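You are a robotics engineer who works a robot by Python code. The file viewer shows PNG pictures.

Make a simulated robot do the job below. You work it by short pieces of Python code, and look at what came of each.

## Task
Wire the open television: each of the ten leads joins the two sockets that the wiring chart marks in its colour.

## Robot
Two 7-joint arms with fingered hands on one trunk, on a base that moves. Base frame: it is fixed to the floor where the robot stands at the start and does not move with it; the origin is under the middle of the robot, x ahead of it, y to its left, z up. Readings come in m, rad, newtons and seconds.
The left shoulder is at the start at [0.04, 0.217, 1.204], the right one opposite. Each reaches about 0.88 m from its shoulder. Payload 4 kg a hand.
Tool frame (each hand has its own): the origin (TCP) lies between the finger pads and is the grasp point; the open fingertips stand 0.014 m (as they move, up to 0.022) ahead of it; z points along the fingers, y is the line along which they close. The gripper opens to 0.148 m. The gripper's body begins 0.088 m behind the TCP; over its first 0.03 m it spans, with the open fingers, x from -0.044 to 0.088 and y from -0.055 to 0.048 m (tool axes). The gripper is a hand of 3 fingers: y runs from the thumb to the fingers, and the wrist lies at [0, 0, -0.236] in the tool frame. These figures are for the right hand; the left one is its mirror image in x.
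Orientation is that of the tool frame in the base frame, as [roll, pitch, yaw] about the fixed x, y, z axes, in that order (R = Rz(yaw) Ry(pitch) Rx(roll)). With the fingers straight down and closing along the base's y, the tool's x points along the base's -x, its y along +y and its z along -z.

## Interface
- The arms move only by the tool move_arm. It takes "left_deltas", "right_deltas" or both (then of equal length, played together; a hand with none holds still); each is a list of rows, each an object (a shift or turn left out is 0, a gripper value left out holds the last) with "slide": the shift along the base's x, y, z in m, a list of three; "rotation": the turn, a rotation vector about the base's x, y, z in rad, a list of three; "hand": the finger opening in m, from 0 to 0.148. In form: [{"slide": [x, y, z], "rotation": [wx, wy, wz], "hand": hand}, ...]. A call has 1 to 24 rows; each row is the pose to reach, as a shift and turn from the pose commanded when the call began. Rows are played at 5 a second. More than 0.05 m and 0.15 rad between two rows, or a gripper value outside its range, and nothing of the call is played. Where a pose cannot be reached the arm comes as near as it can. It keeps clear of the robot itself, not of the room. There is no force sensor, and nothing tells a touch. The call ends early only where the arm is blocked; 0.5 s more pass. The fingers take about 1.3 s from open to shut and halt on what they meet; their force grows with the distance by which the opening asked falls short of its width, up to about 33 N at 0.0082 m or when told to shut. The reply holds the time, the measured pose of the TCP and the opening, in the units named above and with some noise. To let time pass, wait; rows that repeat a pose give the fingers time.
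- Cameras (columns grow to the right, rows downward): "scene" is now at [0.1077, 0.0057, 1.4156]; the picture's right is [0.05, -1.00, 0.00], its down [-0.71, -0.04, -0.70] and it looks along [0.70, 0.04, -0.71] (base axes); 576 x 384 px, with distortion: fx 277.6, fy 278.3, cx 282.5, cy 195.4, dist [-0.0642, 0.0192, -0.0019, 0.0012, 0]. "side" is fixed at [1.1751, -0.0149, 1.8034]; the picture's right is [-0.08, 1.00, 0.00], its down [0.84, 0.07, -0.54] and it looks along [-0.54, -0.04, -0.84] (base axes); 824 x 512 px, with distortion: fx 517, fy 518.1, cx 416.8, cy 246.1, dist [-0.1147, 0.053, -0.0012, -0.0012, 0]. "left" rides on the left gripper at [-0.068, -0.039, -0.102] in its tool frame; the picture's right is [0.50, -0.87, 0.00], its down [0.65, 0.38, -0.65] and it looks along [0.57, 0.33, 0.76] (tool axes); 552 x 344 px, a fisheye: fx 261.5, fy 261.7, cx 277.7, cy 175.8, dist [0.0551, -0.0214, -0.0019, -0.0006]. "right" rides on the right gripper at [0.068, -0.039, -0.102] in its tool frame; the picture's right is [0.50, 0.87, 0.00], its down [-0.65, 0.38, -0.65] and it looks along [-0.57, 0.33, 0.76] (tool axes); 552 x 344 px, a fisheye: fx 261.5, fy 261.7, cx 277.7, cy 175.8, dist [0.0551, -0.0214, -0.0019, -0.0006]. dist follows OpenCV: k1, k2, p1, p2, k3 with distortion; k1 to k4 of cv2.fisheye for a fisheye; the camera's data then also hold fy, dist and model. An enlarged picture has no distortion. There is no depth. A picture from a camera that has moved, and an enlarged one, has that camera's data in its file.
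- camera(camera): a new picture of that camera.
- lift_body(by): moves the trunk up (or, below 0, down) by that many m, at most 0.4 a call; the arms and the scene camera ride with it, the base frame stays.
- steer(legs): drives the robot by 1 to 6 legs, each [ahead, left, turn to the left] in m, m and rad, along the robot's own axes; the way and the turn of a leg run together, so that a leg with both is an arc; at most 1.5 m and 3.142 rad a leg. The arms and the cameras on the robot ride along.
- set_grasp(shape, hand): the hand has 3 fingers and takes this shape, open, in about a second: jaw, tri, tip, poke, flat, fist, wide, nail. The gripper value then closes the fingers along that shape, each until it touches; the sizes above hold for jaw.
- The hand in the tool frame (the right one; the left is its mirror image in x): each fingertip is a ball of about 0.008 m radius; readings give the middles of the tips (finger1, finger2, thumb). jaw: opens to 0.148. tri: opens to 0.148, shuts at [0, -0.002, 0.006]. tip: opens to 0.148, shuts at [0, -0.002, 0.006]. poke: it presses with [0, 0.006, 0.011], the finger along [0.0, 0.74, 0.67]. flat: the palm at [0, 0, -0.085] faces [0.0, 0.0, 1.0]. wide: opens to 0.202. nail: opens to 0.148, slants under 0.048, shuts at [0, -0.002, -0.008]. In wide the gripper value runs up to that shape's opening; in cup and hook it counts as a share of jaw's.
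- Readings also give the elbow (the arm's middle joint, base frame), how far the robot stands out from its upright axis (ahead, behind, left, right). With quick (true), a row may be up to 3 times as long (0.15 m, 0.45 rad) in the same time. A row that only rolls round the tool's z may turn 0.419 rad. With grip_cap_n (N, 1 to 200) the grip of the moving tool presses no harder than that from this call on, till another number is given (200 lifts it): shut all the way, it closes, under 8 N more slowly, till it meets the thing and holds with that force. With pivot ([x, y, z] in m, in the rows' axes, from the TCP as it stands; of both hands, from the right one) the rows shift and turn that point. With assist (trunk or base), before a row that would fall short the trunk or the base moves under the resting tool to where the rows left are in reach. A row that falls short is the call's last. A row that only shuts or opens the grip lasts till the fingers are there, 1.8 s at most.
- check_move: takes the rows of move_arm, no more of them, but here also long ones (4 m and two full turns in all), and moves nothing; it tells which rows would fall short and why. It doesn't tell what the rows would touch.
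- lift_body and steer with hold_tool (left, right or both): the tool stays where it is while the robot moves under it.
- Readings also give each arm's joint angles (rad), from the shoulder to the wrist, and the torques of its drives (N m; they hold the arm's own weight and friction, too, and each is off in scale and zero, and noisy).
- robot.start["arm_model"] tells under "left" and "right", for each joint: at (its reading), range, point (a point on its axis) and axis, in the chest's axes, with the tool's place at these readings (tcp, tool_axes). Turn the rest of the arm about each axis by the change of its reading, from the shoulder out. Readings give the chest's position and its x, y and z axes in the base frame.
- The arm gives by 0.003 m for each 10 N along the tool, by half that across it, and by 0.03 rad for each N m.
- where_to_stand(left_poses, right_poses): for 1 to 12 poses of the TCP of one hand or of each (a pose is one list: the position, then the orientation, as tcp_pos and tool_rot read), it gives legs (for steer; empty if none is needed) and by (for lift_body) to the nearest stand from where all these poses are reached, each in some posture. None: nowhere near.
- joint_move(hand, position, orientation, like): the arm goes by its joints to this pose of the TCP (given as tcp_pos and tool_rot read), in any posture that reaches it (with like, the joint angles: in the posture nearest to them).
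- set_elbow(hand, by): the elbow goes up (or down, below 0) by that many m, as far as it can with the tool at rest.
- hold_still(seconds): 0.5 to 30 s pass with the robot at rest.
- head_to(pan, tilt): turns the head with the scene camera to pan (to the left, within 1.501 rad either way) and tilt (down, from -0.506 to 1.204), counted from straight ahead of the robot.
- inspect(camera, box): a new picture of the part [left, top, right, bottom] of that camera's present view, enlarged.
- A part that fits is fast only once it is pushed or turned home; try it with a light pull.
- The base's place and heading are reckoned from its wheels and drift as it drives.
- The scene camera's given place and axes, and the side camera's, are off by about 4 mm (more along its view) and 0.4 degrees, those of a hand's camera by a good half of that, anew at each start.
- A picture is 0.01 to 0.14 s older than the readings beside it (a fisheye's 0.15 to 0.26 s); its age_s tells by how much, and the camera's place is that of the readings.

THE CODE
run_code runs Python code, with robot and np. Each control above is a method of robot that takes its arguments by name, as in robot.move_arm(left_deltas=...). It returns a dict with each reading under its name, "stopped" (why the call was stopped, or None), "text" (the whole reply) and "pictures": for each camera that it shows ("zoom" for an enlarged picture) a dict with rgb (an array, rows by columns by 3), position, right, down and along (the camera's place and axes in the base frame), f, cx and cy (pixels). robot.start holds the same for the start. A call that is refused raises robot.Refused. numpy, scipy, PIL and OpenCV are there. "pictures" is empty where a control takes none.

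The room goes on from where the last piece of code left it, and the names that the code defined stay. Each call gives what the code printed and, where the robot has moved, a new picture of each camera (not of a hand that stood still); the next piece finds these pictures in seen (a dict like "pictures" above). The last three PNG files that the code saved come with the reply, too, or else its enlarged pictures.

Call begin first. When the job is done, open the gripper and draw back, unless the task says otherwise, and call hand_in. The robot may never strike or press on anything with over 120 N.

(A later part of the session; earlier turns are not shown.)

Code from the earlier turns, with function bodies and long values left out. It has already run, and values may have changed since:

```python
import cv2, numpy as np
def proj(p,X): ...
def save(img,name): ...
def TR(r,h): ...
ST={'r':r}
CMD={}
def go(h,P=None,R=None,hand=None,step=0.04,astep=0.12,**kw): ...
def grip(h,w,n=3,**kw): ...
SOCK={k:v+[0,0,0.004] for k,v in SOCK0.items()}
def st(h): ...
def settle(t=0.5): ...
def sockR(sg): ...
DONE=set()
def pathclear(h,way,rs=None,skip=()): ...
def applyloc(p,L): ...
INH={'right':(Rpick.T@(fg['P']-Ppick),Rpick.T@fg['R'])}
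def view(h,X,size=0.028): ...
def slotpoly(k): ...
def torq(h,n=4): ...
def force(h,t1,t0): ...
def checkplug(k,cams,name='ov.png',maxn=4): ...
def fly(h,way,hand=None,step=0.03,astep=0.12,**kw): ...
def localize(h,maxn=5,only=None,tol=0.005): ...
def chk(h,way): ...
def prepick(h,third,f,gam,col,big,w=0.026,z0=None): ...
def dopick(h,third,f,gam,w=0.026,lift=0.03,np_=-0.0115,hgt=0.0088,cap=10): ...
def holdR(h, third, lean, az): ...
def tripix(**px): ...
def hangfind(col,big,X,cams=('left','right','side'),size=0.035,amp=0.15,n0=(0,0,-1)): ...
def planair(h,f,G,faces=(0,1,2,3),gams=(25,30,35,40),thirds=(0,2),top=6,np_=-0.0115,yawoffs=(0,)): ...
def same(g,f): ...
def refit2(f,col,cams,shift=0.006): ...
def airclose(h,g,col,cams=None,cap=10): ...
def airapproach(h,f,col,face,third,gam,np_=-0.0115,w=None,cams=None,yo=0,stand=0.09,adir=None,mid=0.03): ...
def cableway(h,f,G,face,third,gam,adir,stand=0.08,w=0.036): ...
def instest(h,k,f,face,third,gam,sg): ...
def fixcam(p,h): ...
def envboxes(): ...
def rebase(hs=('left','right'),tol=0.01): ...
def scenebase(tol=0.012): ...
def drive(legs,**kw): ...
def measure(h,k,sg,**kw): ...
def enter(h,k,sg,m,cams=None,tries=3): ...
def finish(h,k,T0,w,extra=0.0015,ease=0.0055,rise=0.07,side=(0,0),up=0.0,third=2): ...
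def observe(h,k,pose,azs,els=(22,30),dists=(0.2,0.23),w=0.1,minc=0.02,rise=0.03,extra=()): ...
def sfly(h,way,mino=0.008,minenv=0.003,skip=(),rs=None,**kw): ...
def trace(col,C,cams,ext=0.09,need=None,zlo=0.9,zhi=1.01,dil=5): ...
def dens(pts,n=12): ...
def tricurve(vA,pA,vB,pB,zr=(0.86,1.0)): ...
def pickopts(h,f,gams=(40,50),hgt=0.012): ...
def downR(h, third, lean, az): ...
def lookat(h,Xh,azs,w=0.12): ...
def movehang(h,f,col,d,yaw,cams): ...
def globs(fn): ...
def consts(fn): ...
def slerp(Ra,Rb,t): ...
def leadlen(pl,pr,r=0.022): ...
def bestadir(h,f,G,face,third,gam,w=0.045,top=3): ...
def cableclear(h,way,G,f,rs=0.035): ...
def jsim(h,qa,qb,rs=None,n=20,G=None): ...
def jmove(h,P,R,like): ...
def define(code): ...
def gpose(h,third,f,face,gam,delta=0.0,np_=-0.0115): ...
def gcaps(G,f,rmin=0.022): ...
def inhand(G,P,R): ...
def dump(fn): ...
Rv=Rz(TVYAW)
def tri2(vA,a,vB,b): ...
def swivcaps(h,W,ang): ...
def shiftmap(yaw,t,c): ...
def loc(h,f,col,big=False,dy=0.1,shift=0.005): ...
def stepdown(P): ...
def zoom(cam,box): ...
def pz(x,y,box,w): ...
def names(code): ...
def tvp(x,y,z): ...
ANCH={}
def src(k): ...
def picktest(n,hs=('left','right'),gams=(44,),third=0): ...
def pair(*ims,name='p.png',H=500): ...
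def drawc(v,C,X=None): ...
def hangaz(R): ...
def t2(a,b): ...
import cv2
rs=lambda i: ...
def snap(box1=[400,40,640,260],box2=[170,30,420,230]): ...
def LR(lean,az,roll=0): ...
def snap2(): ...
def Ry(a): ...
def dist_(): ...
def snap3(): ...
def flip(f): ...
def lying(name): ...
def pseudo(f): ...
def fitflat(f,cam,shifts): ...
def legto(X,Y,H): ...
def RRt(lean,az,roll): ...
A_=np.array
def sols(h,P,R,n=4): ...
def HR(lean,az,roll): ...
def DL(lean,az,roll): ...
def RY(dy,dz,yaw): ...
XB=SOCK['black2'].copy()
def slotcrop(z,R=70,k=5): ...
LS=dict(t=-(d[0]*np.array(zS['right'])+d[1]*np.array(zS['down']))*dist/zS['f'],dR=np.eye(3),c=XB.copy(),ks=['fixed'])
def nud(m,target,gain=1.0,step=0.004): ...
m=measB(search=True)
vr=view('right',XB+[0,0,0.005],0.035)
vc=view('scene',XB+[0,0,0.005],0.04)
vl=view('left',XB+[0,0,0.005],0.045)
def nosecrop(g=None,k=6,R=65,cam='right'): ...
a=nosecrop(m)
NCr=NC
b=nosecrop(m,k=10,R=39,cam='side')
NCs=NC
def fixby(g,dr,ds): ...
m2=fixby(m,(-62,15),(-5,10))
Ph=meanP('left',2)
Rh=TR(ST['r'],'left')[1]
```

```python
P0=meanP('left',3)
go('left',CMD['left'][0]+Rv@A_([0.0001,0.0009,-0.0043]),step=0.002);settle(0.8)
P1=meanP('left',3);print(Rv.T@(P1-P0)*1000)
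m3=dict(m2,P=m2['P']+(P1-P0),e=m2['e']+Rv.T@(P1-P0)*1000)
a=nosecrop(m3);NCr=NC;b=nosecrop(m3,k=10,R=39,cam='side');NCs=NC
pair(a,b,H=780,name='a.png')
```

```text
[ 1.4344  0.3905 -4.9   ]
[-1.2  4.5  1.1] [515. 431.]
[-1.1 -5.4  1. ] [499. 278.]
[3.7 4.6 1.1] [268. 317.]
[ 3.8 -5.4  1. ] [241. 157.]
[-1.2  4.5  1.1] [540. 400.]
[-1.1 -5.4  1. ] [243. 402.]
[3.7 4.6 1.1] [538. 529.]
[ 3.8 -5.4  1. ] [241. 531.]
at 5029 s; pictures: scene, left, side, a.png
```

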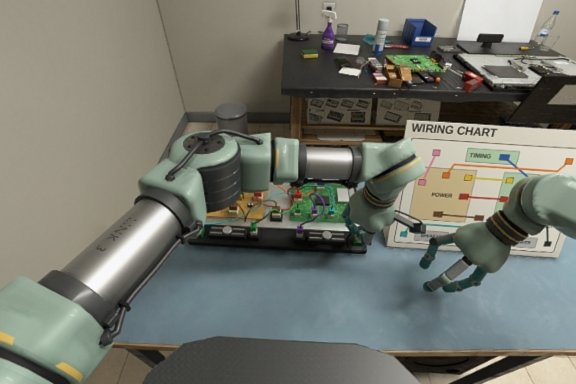

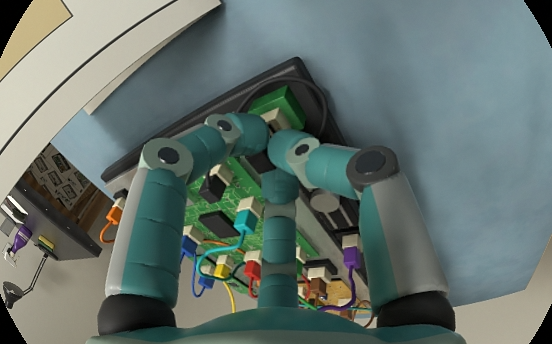

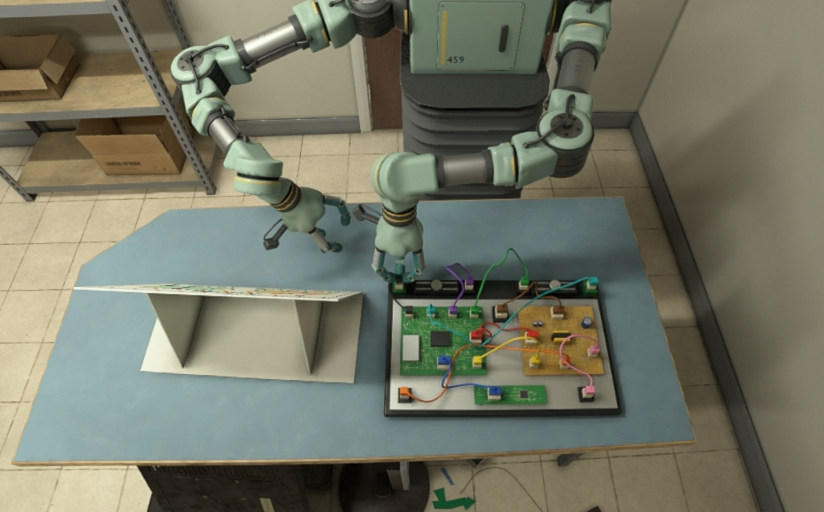

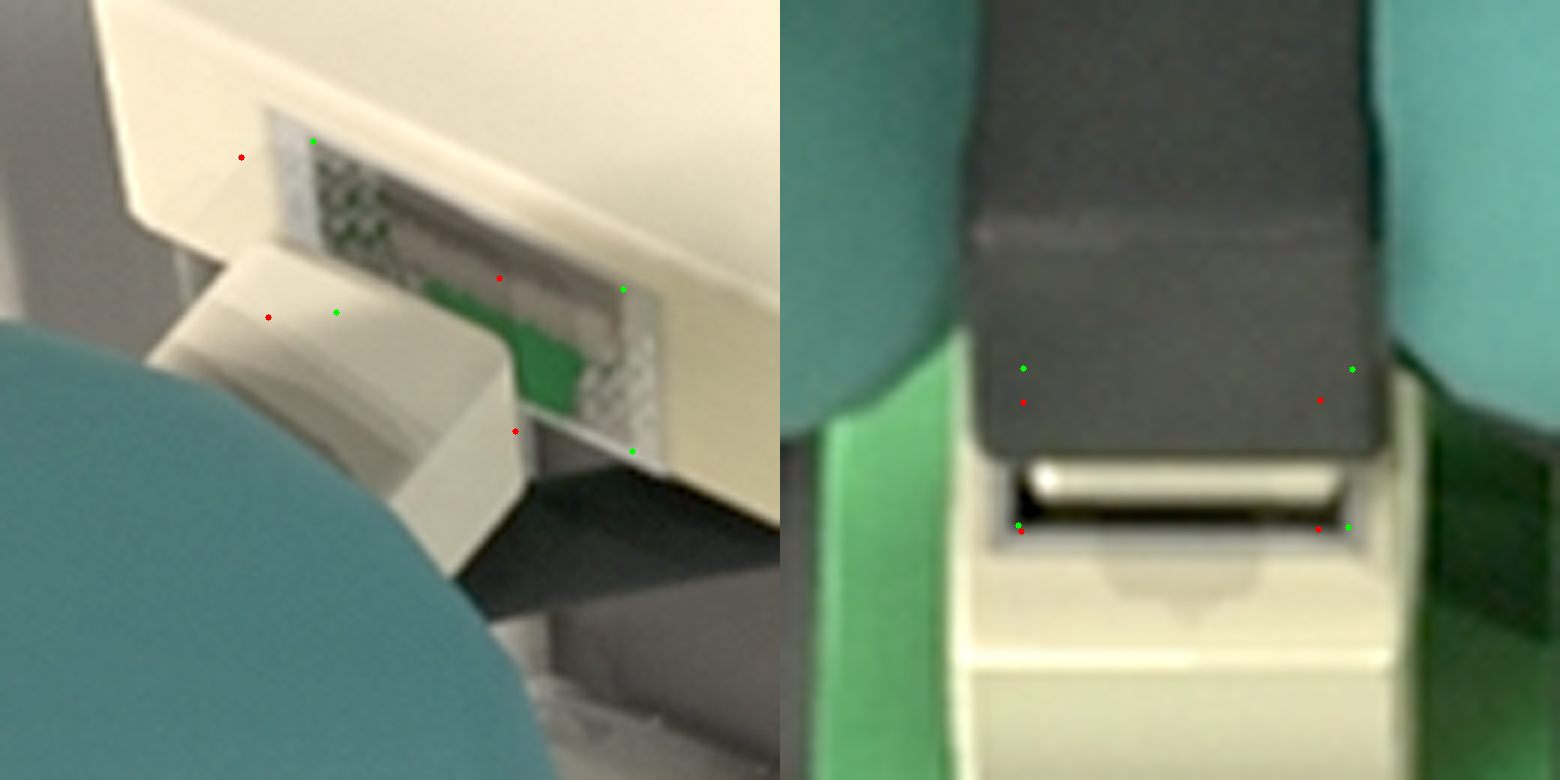

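```python
m4=fixby(m3,(18,67),(16,-23))
```

```text
shift [-0.84  0.7   1.02] res px [-0.19 -0.52  0.47 -1.39] tip [0.45 0.27 2.1 ]
at 5029 s; pictures: none, as the robot has not moved
```

```python
T0=torq('left',3)
go('left',CMD['left'][0]+Rv@A_([-0.0003,-0.0002,-0.0045]),step=0.0015);settle(0.8)
print(force('left',torq('left',2),T0))
m5=dict(m4,P=m4['P']+Rv@A_([-0.0003,-0.0002,-0.0040]),e=m4['e']+[-0.3,-0.2,-4.0])
a=nosecrop(m5);NCr=NC;b=nosecrop(m5,k=10,R=39,cam='side');NCs=NC
pair(a,b,H=600,name='a.png')
m=measB()
```

```text
[-0.7 -0.6  2. ]
[-2.4  5.  -1.9] [645. 369.]
[-2.3 -4.9 -2. ] [634. 215.]
[ 2.6  5.1 -1.9] [402. 256.]
[ 2.7 -4.9 -1.9] [382.  95.]
[-2.4  5.  -1.9] [558. 413.]
[-2.3 -4.9 -2. ] [262. 415.]
[ 2.6  5.1 -1.9] [556. 542.]
[ 2.7 -4.9 -1.9] [260. 544.]
tip [-1.27  0.07 -0.79] rot [-1.   4.1 -0.1] inl 32/56 21/27 in hand [ 0.7 -2.4 -0.8] ['anchor'] tips [[4.1, -10.8, -11.0], [5.6, 14.8, -12.3], [13.0, 4.2, -12.4]]
at 5035 s; pictures: scene, left, side, a.png, ov.png
```

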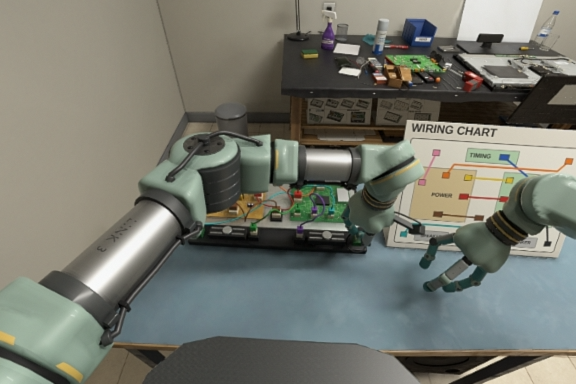

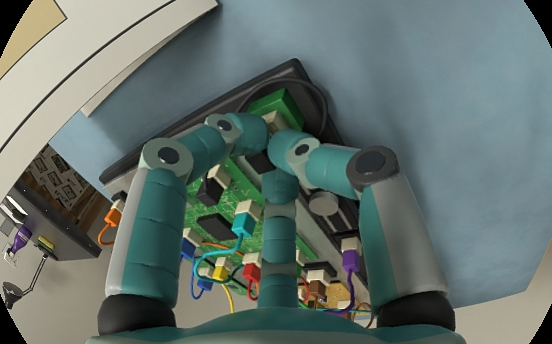

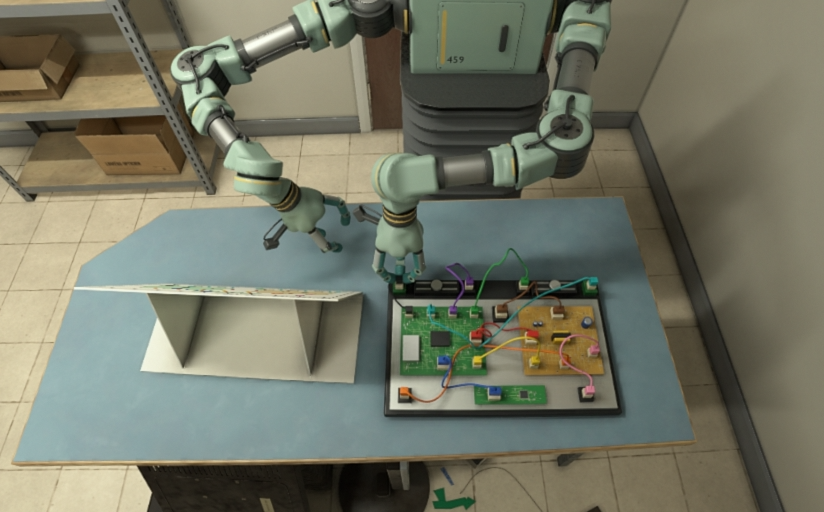

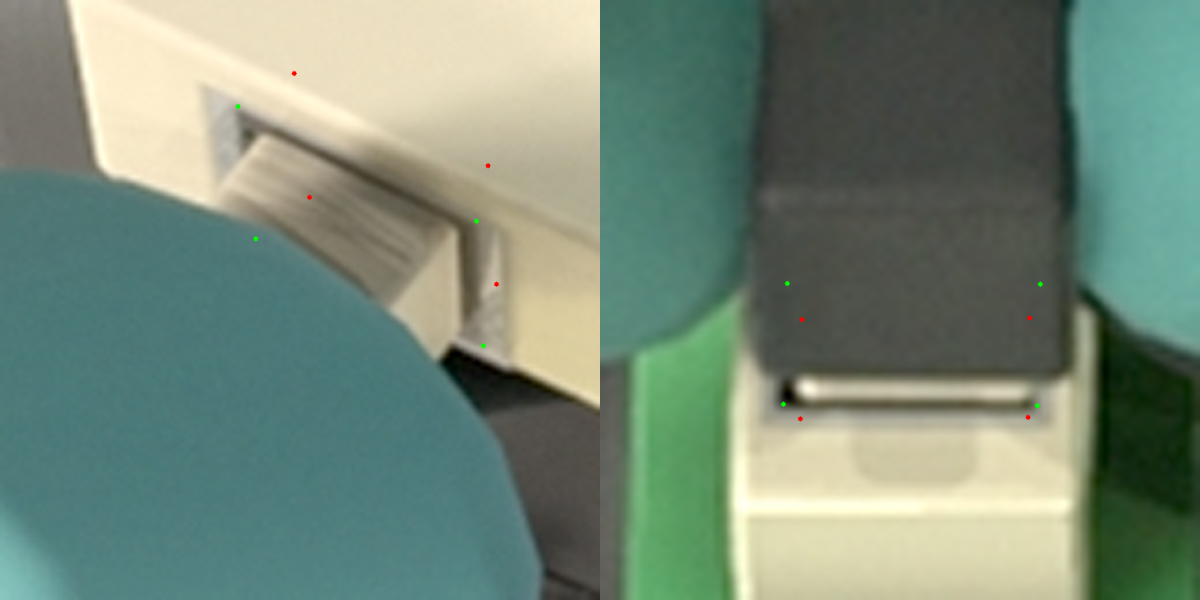

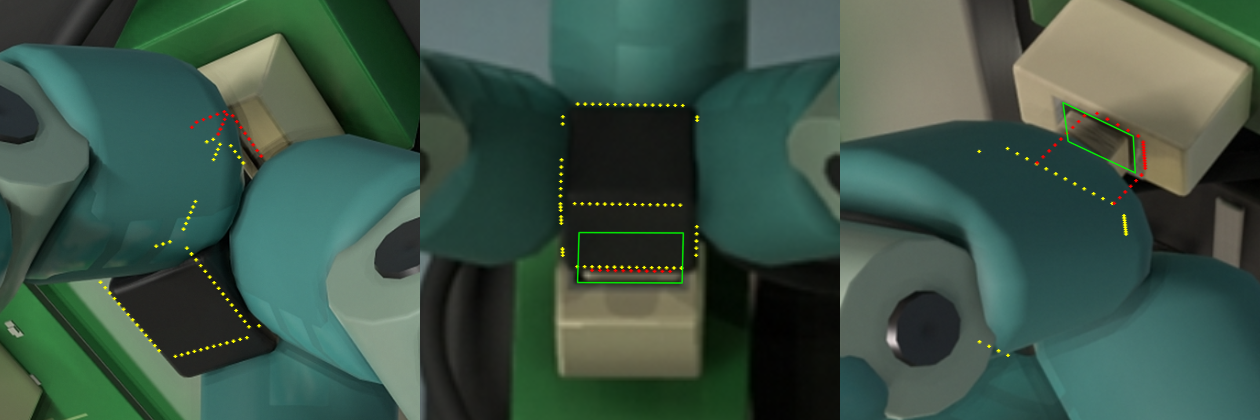

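```python
define('''
def measC(g0,k='black2',sg=1,h='left',search=True):
    D=fA['D'];P,R=g0['P'],g0['R']
    vl=view(h,P,0.026);vs=applyloc(view('side',P,0.026),LS);vo=applyloc(view('right',P,0.026),localize('right'))
    def pri(P_,R_,Rp,sr):
        t=Rv.T@(P_+R_[:,2]*D[5]-XB);return np.r_[t[:2]/0.0003,logR(R_@Rp.T)/sr]
    best=None
    for dz in ((0,-0.0015,-0.003,-0.0045,0.0015) if search else (0,)):
        g=fitplug([vs],P+[0,0,dz],R,D,rngs=(1.5,1,0.7,0.5,0.4),voff=0.0,prior=lambda P_,R_:pri(P_,R_,R,0.06))
        if best is None or g['inl']>best['inl']: best=g
    g=best;e,a=plugerr(g,k,sg);g.update(e=e,a=a)
    Ph,Rh=tcpof(vl,h)
    gl=findheld([vl],'black',dict(P=g['P'],R=g['R'],D=D),amp=0.01,shift=0.003,voff=0.0) if False else g
    INH[h]=(Rh.T@(g['P']+OFFL-Ph),Rh.T@g['R'])
    print('tip',np.round(e,2),'rot',np.round(a,1),'inl %d/%d'%(g['inl'],g['n']),'tips',tipsin(h).tolist())
    ex=[(slotpoly(k),(0,255,0))]
    save(np.hstack([overlay(vl,g['P']+OFFL,g['R'],D,size=420)]+[overlay(v,g['P'],g['R'],D,extra=ex,size=420) for v in (vs,vo)]),'ov.png')
    return g
''')
OFFL=Rv@A_([0.0006,0.0016,-0.0003])
g0=dict(P=XB+[0,0,0.0075],R=sockR(1))
mc=measC(g0)
```

```text
tip [-0.01  0.09 -0.45] rot [-1.1  1.2  0.2] inl 32/51 tips [[5.2, -12.4, -11.2], [6.5, 13.2, -12.5], [14.0, 2.7, -13.0]]
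at 5035 s; pictures: ov.png
```

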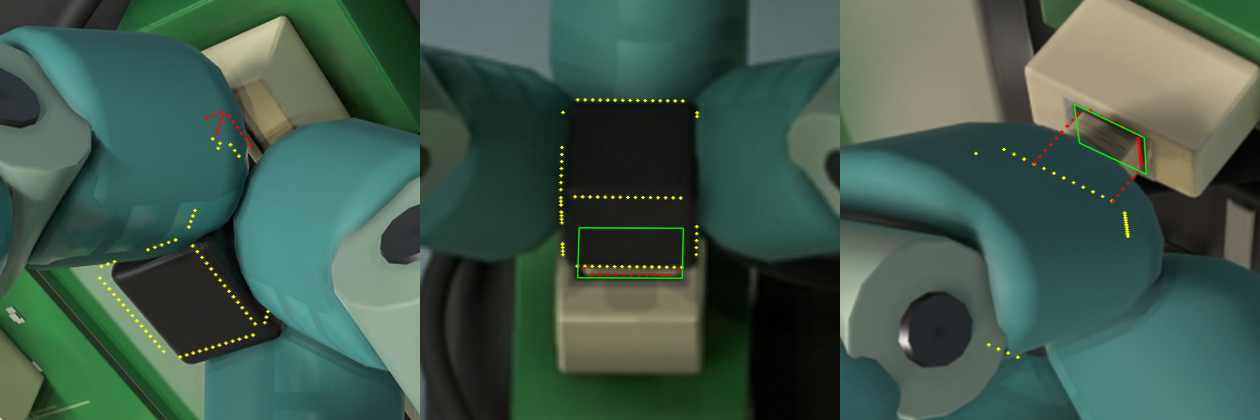

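```python
OFFL=Rv@A_([-0.0015,0.001,0.0])
grip('left',0.0,n=1,grip_cap_n=11)
for i in range(3):
    go('left',CMD['left'][0]+A_([0,0,-0.002]),step=0.001);settle(0.6);F=force('left',torq('left',2),T0);print('F',F)
    mc=measC(mc)
    if F[2]>9 or np.abs(mc['a'][:2]).max()>6: break
a=nosecrop(mc);b=nosecrop(mc,k=10,R=39,cam='side');pair(a,b,H=500,name='a.png')
```

```text
F [-1.1  0.1  4.4]
tip [-0.01  0.08  0.72] rot [-1.1  4.8  0.1] inl 29/48 tips [[3.1, -12.0, -7.2], [4.0, 12.6, -7.9], [11.2, 1.5, -7.3]]
F [-1.2  0.3  5.5]
tip [-0.    0.05 -1.84] rot [-0.8  3.8  0.3] inl 27/46 tips [[2.9, -11.3, -9.8], [3.6, 13.3, -10.4], [10.9, 2.2, -10.0]]
F [-1.7 -0.7  8.2]
tip [ 0.01 -0.07 -2.41] rot [-2.1  3.6 -0.6] inl 27/44 tips [[3.2, -11.2, -8.6], [4.4, 13.4, -9.7], [11.5, 2.2, -9.1]]
[-2.4  4.9 -2.4] [660. 356.]
[-2.5 -5.  -2.1] [648. 220.]
[ 2.5  4.9 -2.7] [427. 231.]
[ 2.4 -5.1 -2.4] [405.  88.]
[-2.4  4.9 -2.4] [556. 420.]
[-2.5 -5.  -2.1] [260. 411.]
[ 2.5  4.9 -2.7] [551. 554.]
[ 2.4 -5.1 -2.4] [254. 544.]
at 5043 s; pictures: scene, left, side, ov.png, a.png
```

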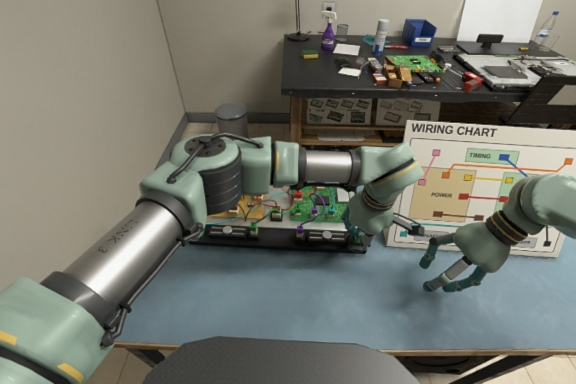

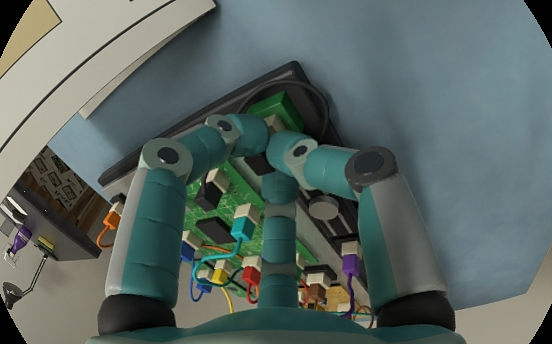

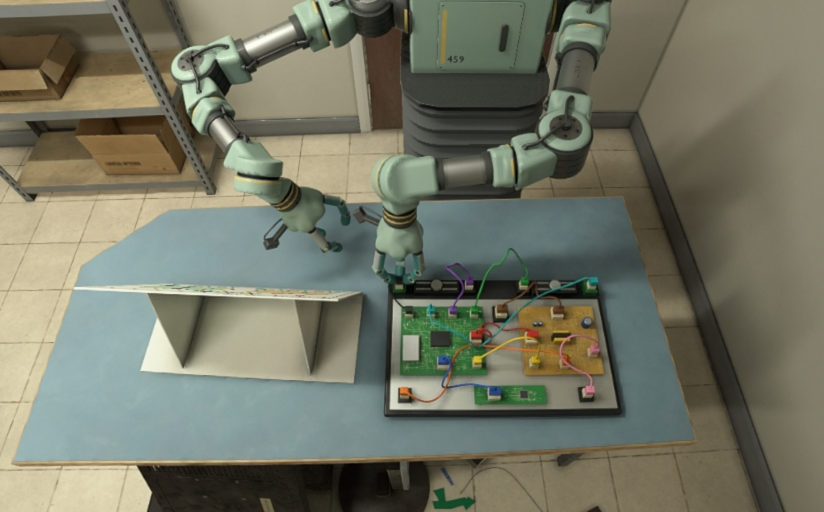

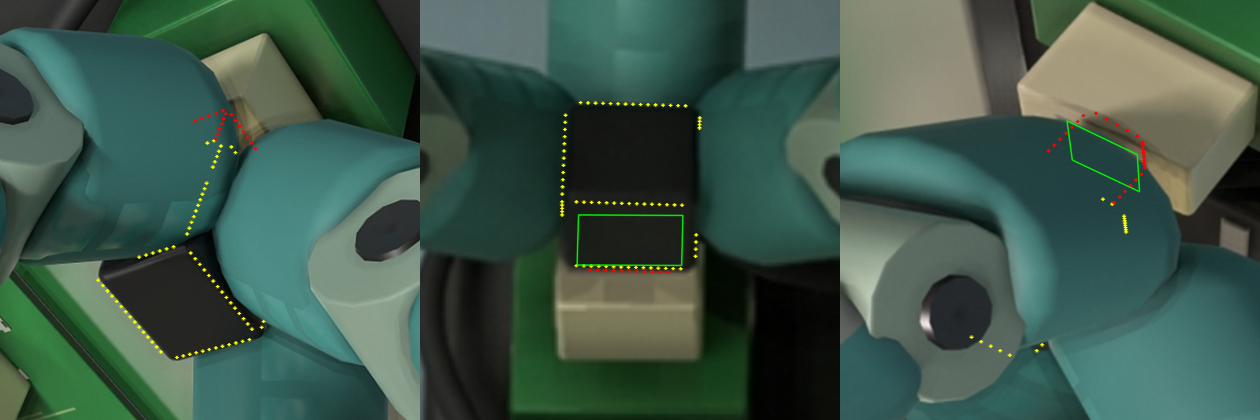

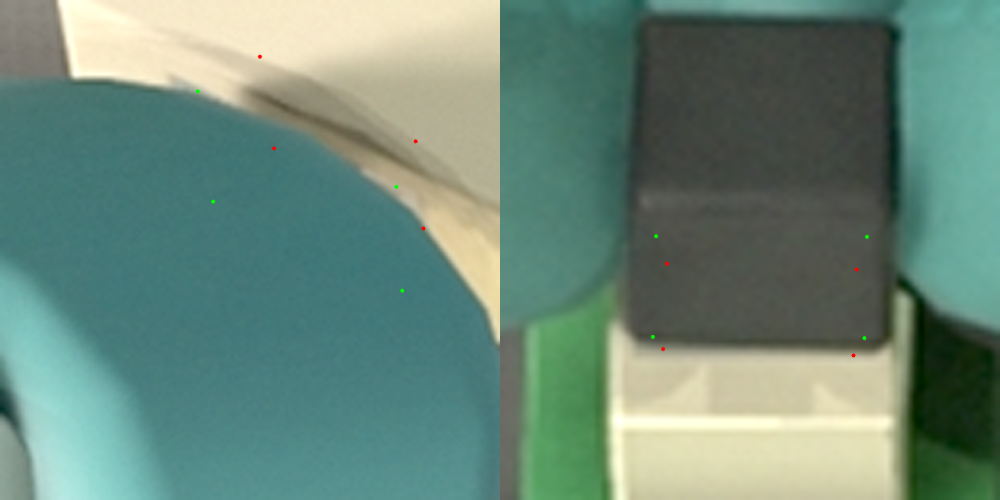

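```python
grip('left',0.0,n=1,grip_cap_n=13)
for i in range(3):
    go('left',CMD['left'][0]+Rv@A_([-0.0003,-0.0001,-0.002]),step=0.001);settle(0.6);F=force('left',torq('left',2),T0);print('F',F)
    mc=measC(mc)
    if F[2]>12 or np.abs(mc['a'][:2]).max()>7 or mc['e'][2]<-7: break
a=nosecrop(None);b=nosecrop(None,k=10,R=39,cam='side');pair(a,b,H=500,name='a.png')
```

```text
F [-1.7  0.   8.8]
tip [-0.01  0.08 -2.91] rot [-0.5  3.9  0.2] inl 35/54 tips [[4.1, -10.5, -7.7], [4.9, 14.2, -8.2], [11.1, 3.3, -7.6]]
F [-0.5 -1.5  6.9]
anchor lost 0.6795107
tip [ 0.   -0.06 -5.71] rot [-1.3  3.3 -0.6] inl 31/48 tips [[3.8, -11.6, -7.5], [5.0, 13.0, -8.3], [11.1, 2.0, -7.6]]
F [-1.3  1.1  9.6]
anchor lost 0.6767076
tip [-0.    0.04 -6.15] rot [-0.   3.2 -0.1] inl 29/51 tips [[3.0, -10.2, -8.3], [3.9, 14.4, -8.6], [10.1, 3.5, -8.1]]
anchor lost 0.6767295
at 5052 s; pictures: scene, left, side, ov.png, a.png
```

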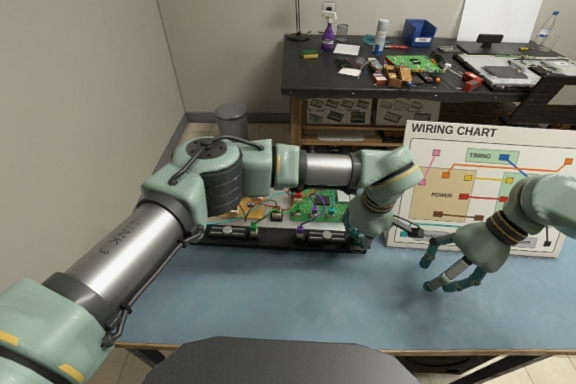

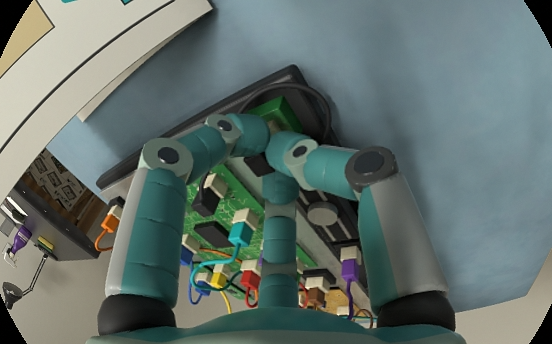

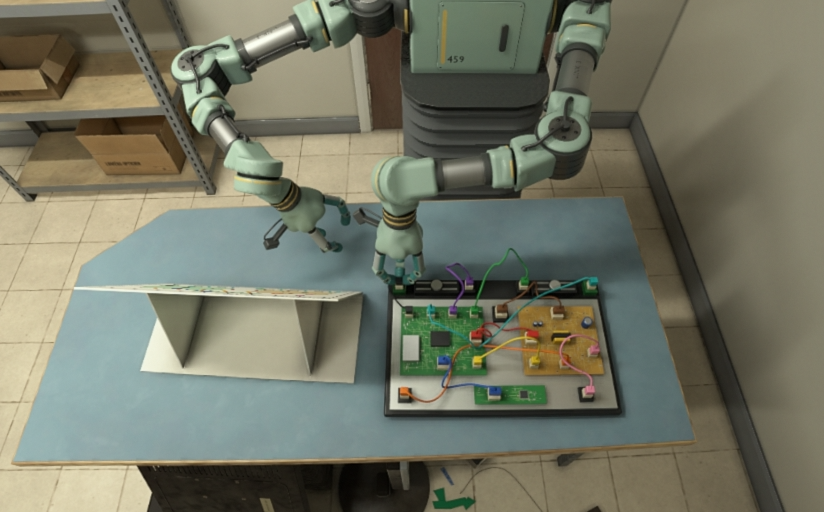

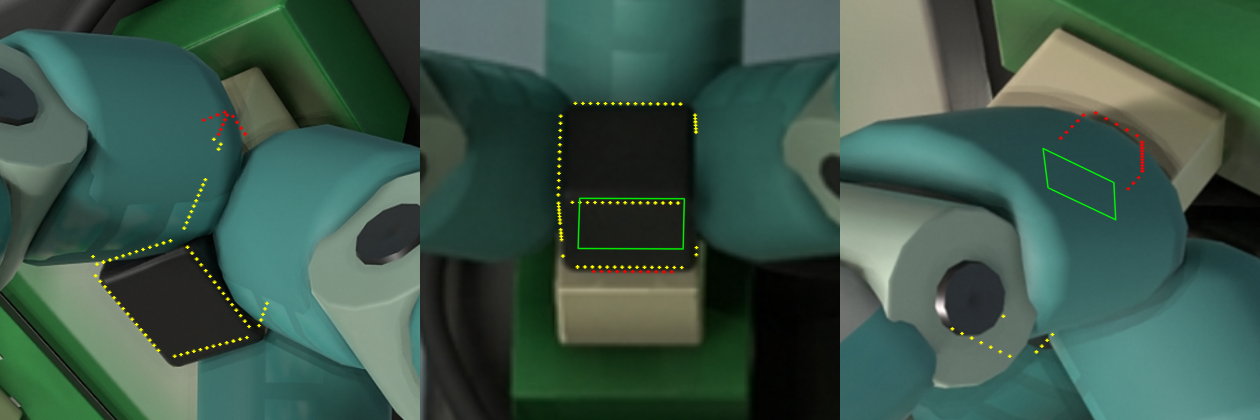

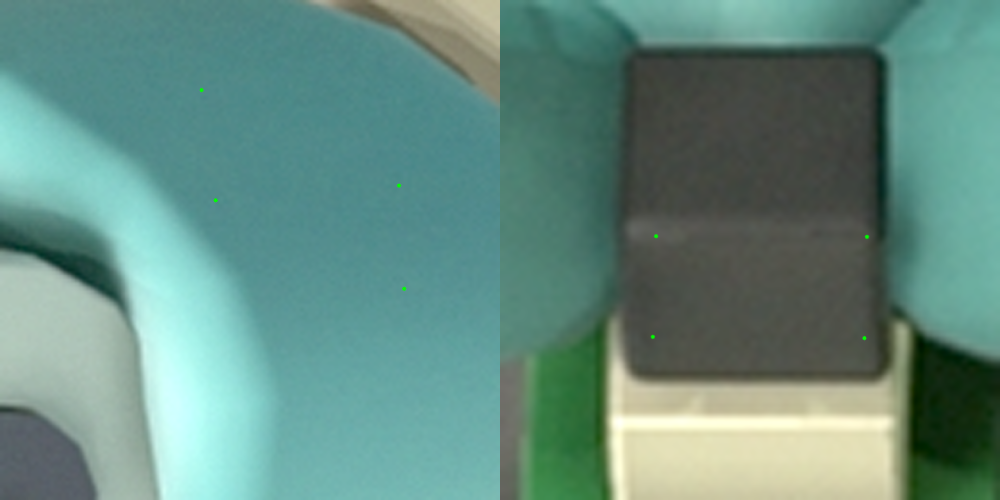

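```python
lastpush('left',T0,12.5,3)
b1=nosecrop(None,k=10,R=39,cam='side')
P=meanP('left',2);d=P-CMD['left'][0];print('ease',(Rv.T@d*1000).round(1))
go('left',CMD['left'][0]+d*0.85,step=0.002);grip('left',0.03,n=4,grip_cap_n=8);settle(0.6)
b2=nosecrop(None,k=10,R=39,cam='side')
vr=view('right',XB+[0,0,0.005],0.035);vc=view('scene',XB+[0,0,0.005],0.04);vl=view('left',XB+[0,0,0.005],0.045)
pair(b1,b2,H=400,name='b.png');pair(vr['rgb'],vc['rgb'],vl['rgb'],H=480,name='a.png')
```

```text
last [-1.4 -1.  11.7]
last [-2.   2.2 13.7]
ease [-0.3 -2.   7.2]
at 5061 s; pictures: scene, left, side, b.png, a.png
```

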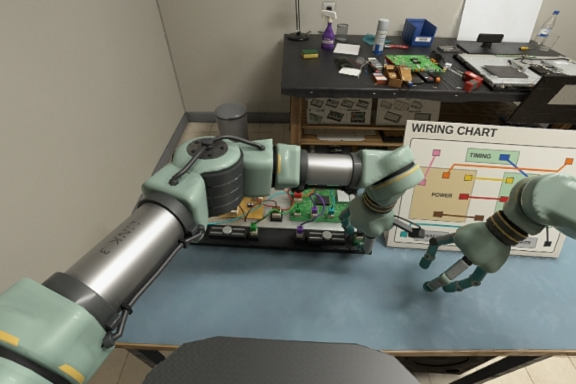

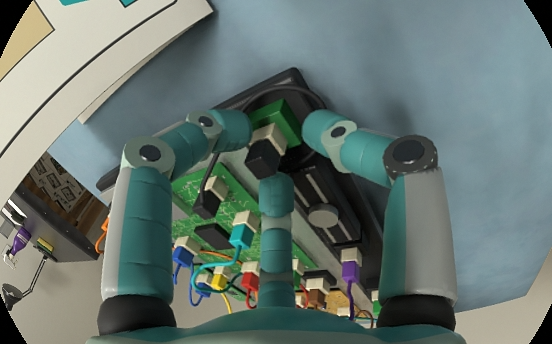

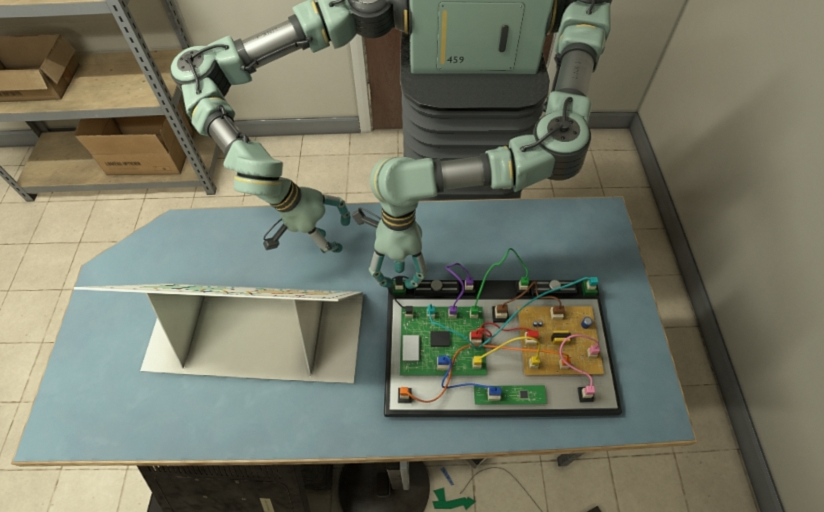

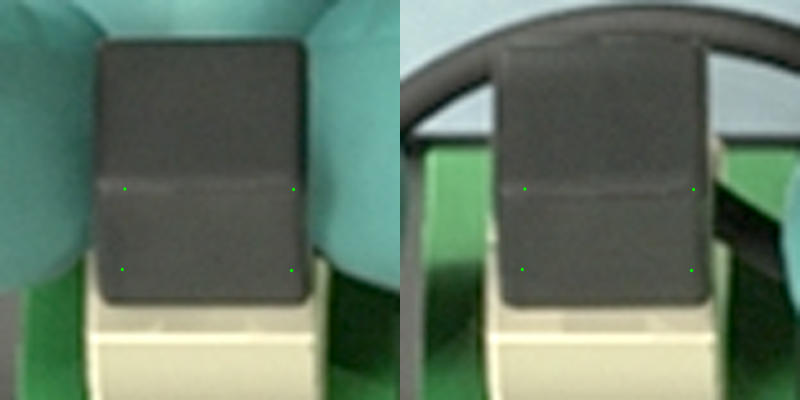

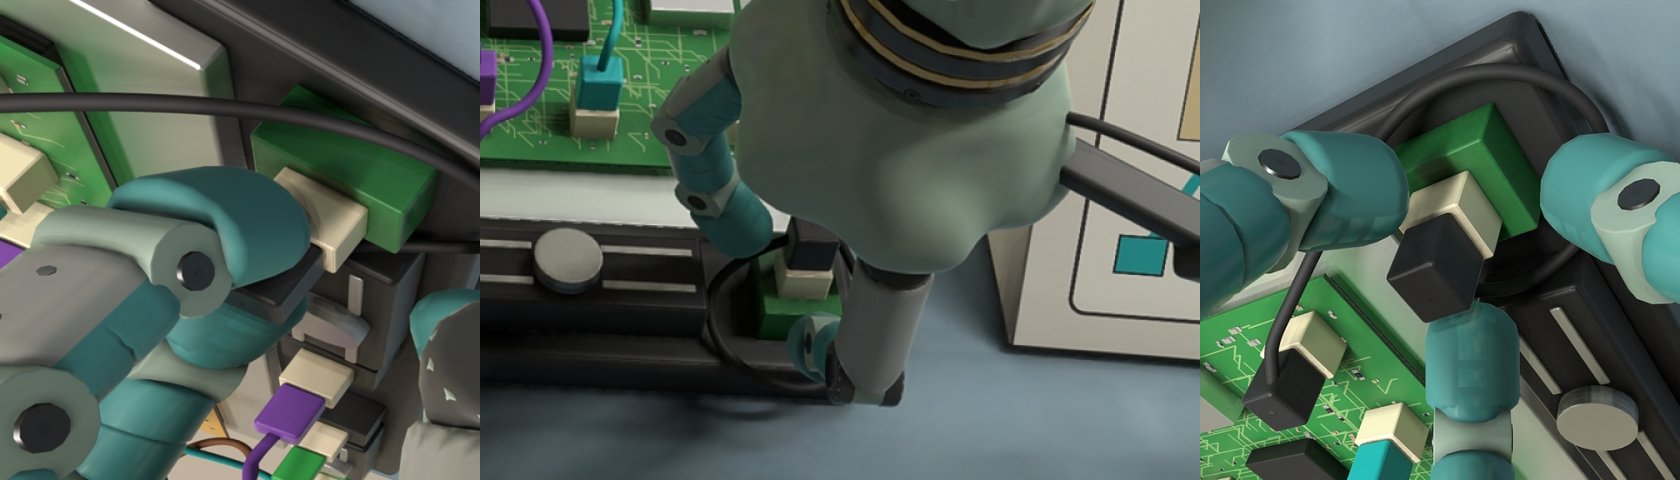

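```python
go('left',CMD['left'][0]+A_([0,0,0.03]),step=0.004);settle(0.5)
DONE.add('black2');INH.pop('left',None);GAP.pop('left',None)
go('left',CMD['left'][0]+A_([0,0,0.03]),step=0.008);settle(0.6)
vr=view('right',XB+[0,0,0.005],0.02);vc=view('scene',XB+[0,0,0.005],0.03);vl=view('left',XB+[0,0,0.005],0.02)
pair(vr['rgb'],vc['rgb'],vl['rgb'],H=520,name='a.png')
_=checkplug('black2',('left','right'))
```

```text
black2 gap -0.44 mm [-0.52 -0.11 -8.63] [-1.2  1.2  0.2] inl 116/151
at 5065 s; pictures: scene, left, side, a.png, ov.png
```

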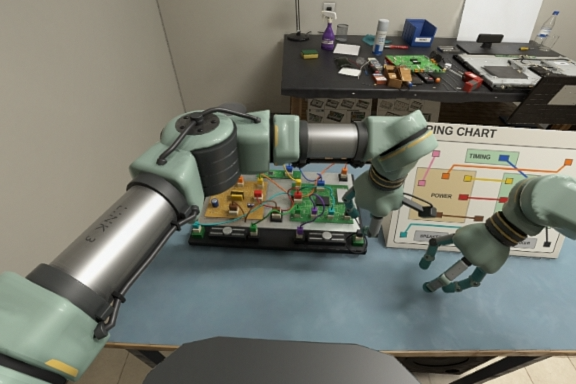

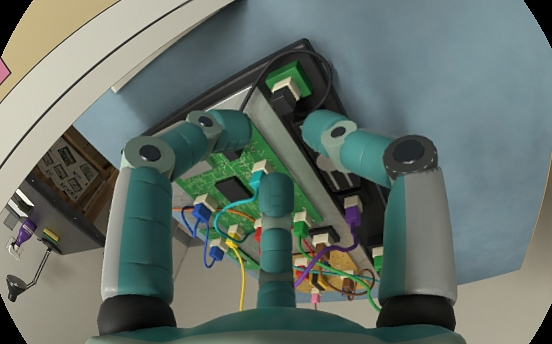

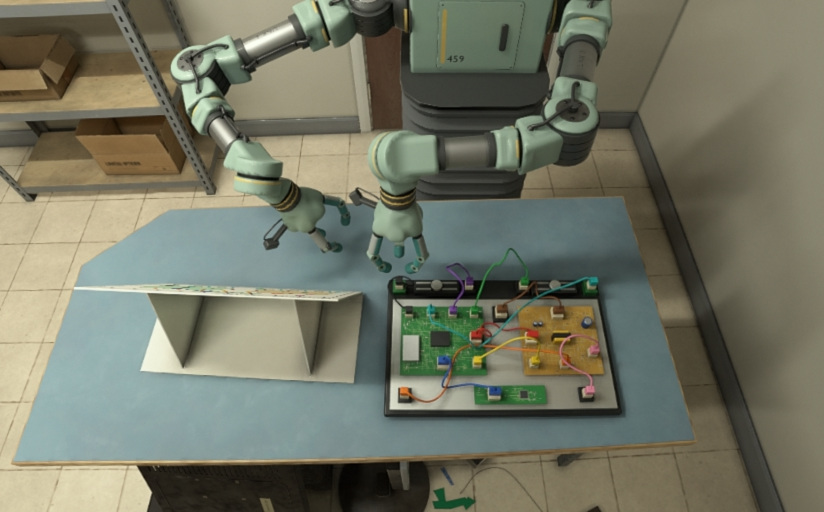

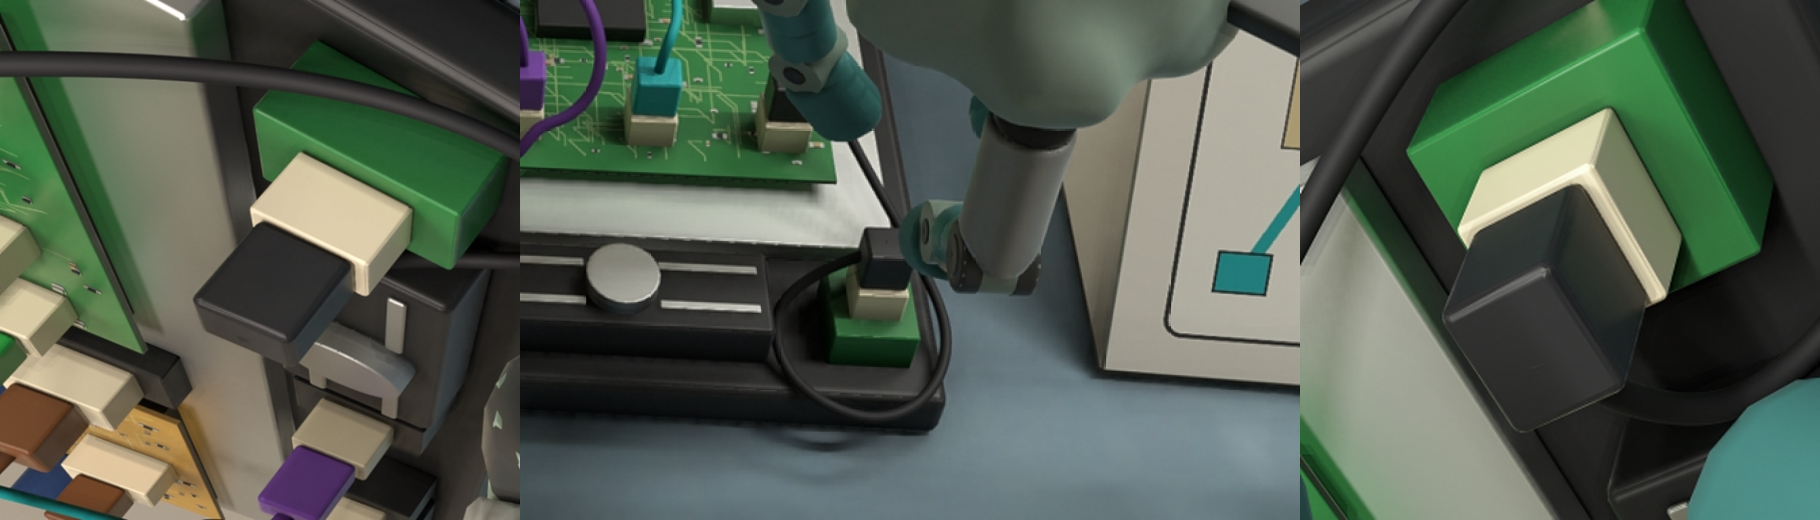

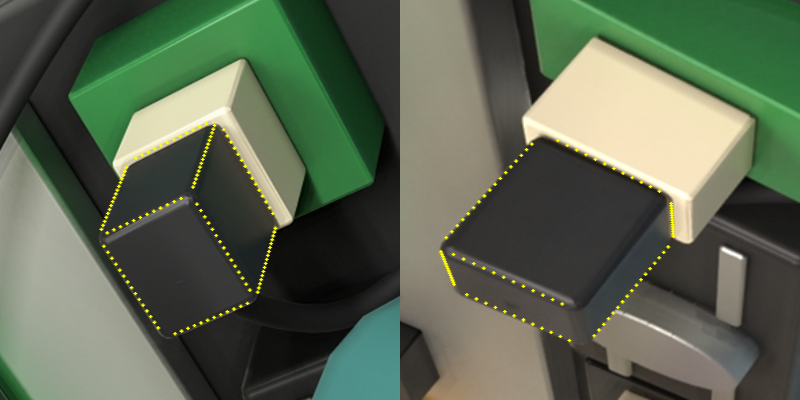

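```python
ANCH.pop('right',None)
Pc,Rc=CMD['left']
way=[(Pc+[-0.02,0.01,0.06],Rc),(A_([0.60,0.10,1.10]),DL(35,125,110)),(A_([0.58,0.30,1.08]),DL(35,125,110))]
c_=pathclear('left',way);print(c_,lclear('left',way));k_=chk('left',way);print(k_)
if c_['ik'] and k_.startswith('every') and c_['env'][0]>0.02 and c_['arm'][0]>0.04 and c_['other']>0.02:
    fly('left',way,step=0.015,astep=0.1);settle(0.6);st('left')
Pc,Rc=CMD['right']
way=[(Pc+[-0.01,-0.02,0.05],Rc),(A_([0.52,-0.33,0.98]),Rc)]
print(pathclear('right',way),chk('right',way))
v1=zoom('side',[375,255,630,425]);save(v1['rgb'],'a.png')
```

```text
{'ik': True, 'env': (0.0608, 'plug_black2'), 'other': 0.0715, 'arm': (0.1902, 'chart'), 'q': array([ 1.23,  1.2 , -0.92,  2.15, -1.88,  1.55, -2.49])} 0.049
every row is in reach
left tcp [0.5816, 0.2997, 1.0814] q [1.246, 1.197, -0.92, 2.162, -1.873, 1.562, -2.478] elbow [0.307, 0.5909, 1.1759] w 0.0303 tips r [0.0217 0.023  0.023 ]
{'ik': True, 'env': (0.0575, 'table'), 'other': 0.5107, 'arm': (0.1432, 'chartbk'), 'q': array([ 1.27,  1.52, -1.31,  1.97,  2.52, -1.74, -2.45])} every row is in reach
at 5074 s; pictures: scene, left, side, a.png
```

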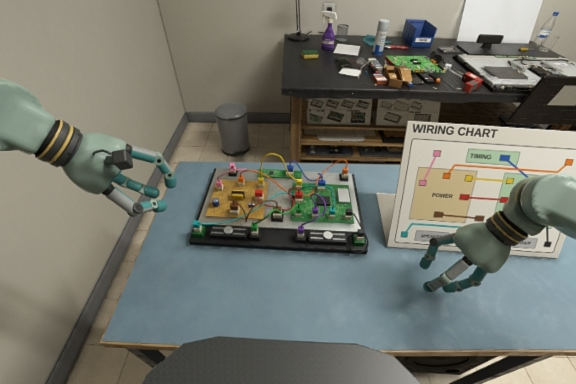

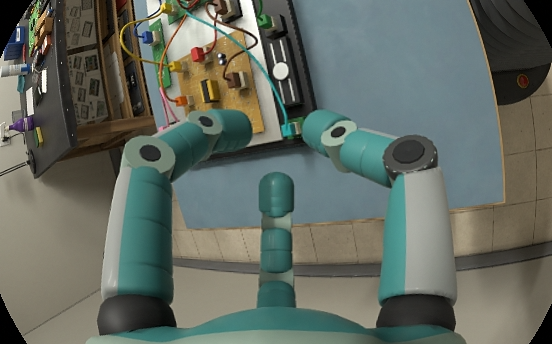

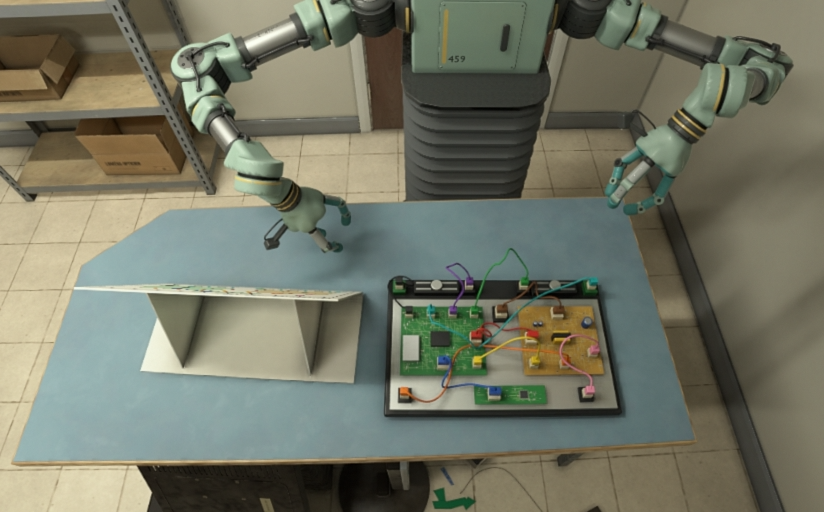

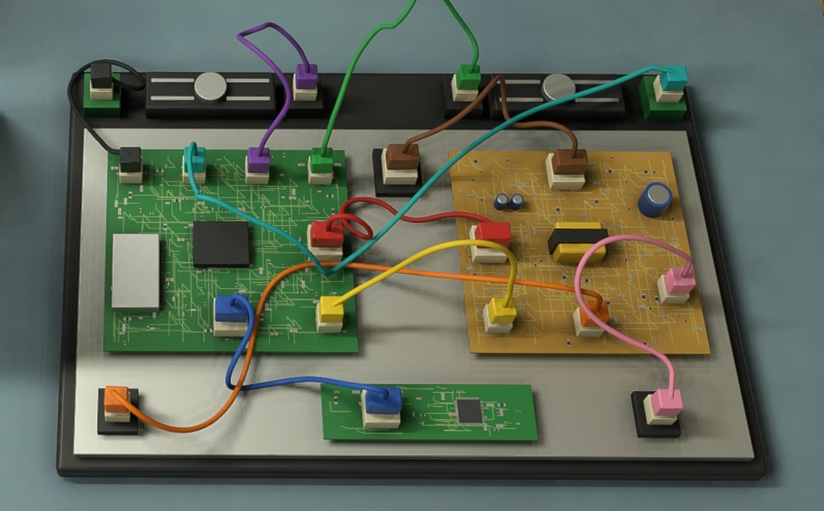

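```python
define('''
def footvis(C,k,LCs):
    X=SOCK[k];u=(C-X);u[2]=0;u/=np.linalg.norm(u);t=X+u*0.008+[0,0,0.001]
    nb=[(SOCK[s]+np.array([0,0,-0.004]),SOCK[s]+np.array([0,0,0.012]),0.010) for s in SOCK if s!=k and s in DONE]
    return segocc(C,t,spheres(nb))
def sheet(h,ks,name='s.png',size=300,r=0.021,cols=5):
    T=[]
    for k in ks:
        X=SOCK[k]+[0,0,0.002];z=view(h,X,0.02);u=np.array(proj(z,X));v=np.array(proj(z,X+[0,0,0.01]))-u
        C=np.array(z['position']);dist=np.linalg.norm(X-C);el=np.degrees(np.arcsin((C[2]-X[2])/dist));sc=size/(2*r*z['f']/dist)
        ang=np.degrees(np.arctan2(v[0],-v[1]));M=cv2.getRotationMatrix2D((float(u[0]),float(u[1])),ang,sc);M[:,2]+=np.array([size/2,size/2])-u
        im=cv2.warpAffine(z['rgb'],M,(size,size),flags=cv2.INTER_CUBIC)
        cv2.putText(im,'%s el%d d%d'%(k,el,dist*100),(4,16),cv2.FONT_HERSHEY_SIMPLEX,0.5,(255,255,255),1,cv2.LINE_AA);T.append(im)
    while len(T)%cols: T.append(np.zeros_like(T[0]))
    save(np.vstack([np.hstack(T[i:i+cols]) for i in range(0,len(T),cols)]),name)
def surveyscan(h,ks,N=6000,seed=0,xr=(-190,-90),yr=(-250,260),zr=(900,1010),dmax=0.36,elmax=19):
    rng=np.random.default_rng(seed);rs=tipr(ST['r'],h);own=spheres(handcaps(h,np.zeros(3),np.eye(3),rs)[:9]);B=envboxes();LC=loopcaps();out=[];oc=nowcaps(OTHER[h]);q0=np.array(ST['r'][h+'_joint angles'])
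    for i in range(N):
        P=tvp(rng.uniform(*xr),rng.uniform(*yr),rng.uniform(*zr));la=np.radians(rng.uniform(60,200) if h=='left' else rng.uniform(160,300));ln=rng.uniform(0.3,1.2)
        R=holdR(h,2,ln,la)@Rz(rng.uniform(-np.pi,np.pi));C=P+R@CT[h][0];good=[]
        if C[2]>1.0: continue
        for k in ks:
            X=SOCK[k];v=(R@CT[h][1]).T@(X-C);dist=np.linalg.norm(v);el=np.degrees(np.arcsin((C[2]-X[2])/dist))
            if dist>dmax or not 3<el<elmax or abs(np.arctan2(v[0],v[2]))>0.85 or not -0.55<np.arctan2(v[1],v[2])<0.3: continue
            if segocc(CT[h][0],R.T@(X-P),own)<0.008 or footvis(C,k,None)<0.002: continue
            good.append(k)
        if good: out.append((len(good),P,R,good))
    out.sort(key=lambda x:-x[0]);res=[]
    for n,P,R,good in out[:150]:
        hc=handcaps(h,P,R,rs)
        if envclear(hc,B=B)[0]<0.03 or capclear(hc,LC)<0.035 or capclear(hc,oc)<0.05: continue
        q,mg=ikvia(h,q0,CMD[h],(P,R))
        if q is None or mg<0.1 or envclear(armcaps(h,q),B=B)[0]<0.06 or capclear(armcaps(h,q),oc)<0.06: continue
        print(len(res),tvc(P).round(),R[:,2].round(2),q.round(1),good);res.append((P,R,good))
        if len(res)>=4: break
    return res
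''')
ALL=[k for k in SOCK];print(len(ALL),sorted(DONE)==sorted(ALL))
rR=surveyscan('right',ALL,yr=(-300,0))
rL=surveyscan('left',ALL,yr=(0,300))
```

```text
20 True
0 [-101.  -97.  964.] [ 0.29  0.81 -0.51] [ 0.9  1.  -1.3  2.4  1.1 -0.7 -0.5] ['purple2', 'green2', 'teal1', 'purple1', 'green1']
1 [-146. -200.  985.] [ 0.1   0.87 -0.49] [ 1.   1.4 -1.4  2.3  2.3 -0.6 -1.8] ['black2', 'purple2', 'black1', 'teal1', 'purple1']
2 [-98. -55. 976.] [ 0.31  0.74 -0.6 ] [ 1.   0.8 -1.3  2.4  1.1 -1.  -0.3] ['green2', 'green1', 'brown2', 'red2', 'yellow2']
3 [-117. -172.  967.] [ 0.3   0.83 -0.48] [ 1.   1.3 -1.4  2.3  1.4 -0.4 -1.1] ['black2', 'purple2', 'teal1', 'purple1', 'green1']
0 [-92. 118. 918.] [ 0.3  -0.63 -0.72] [ 0.5  1.  -0.7  2.2 -2.2  1.3  0.5] ['green2', 'green1', 'brown2', 'red2']
1 [-111.   28.  927.] [ 0.48 -0.78 -0.4 ] [ 0.5  1.  -1.1  2.3 -2.5  0.6 -2.3] ['teal1', 'brown2', 'red1']
2 [-129.   77.  950.] [ 0.23 -0.69 -0.69] [ 0.6  0.9 -0.6  2.3 -2.2  1.4  0.8] ['purple2', 'purple1', 'green1']
3 [-115.   44.  923.] [ 0.08 -0.53 -0.85] [ 0.7  0.6 -0.7  2.2 -2.5  1.9  0.6] ['teal1', 'purple1', 'green1']
at 5074 s; pictures: none, as the robot has not moved
```

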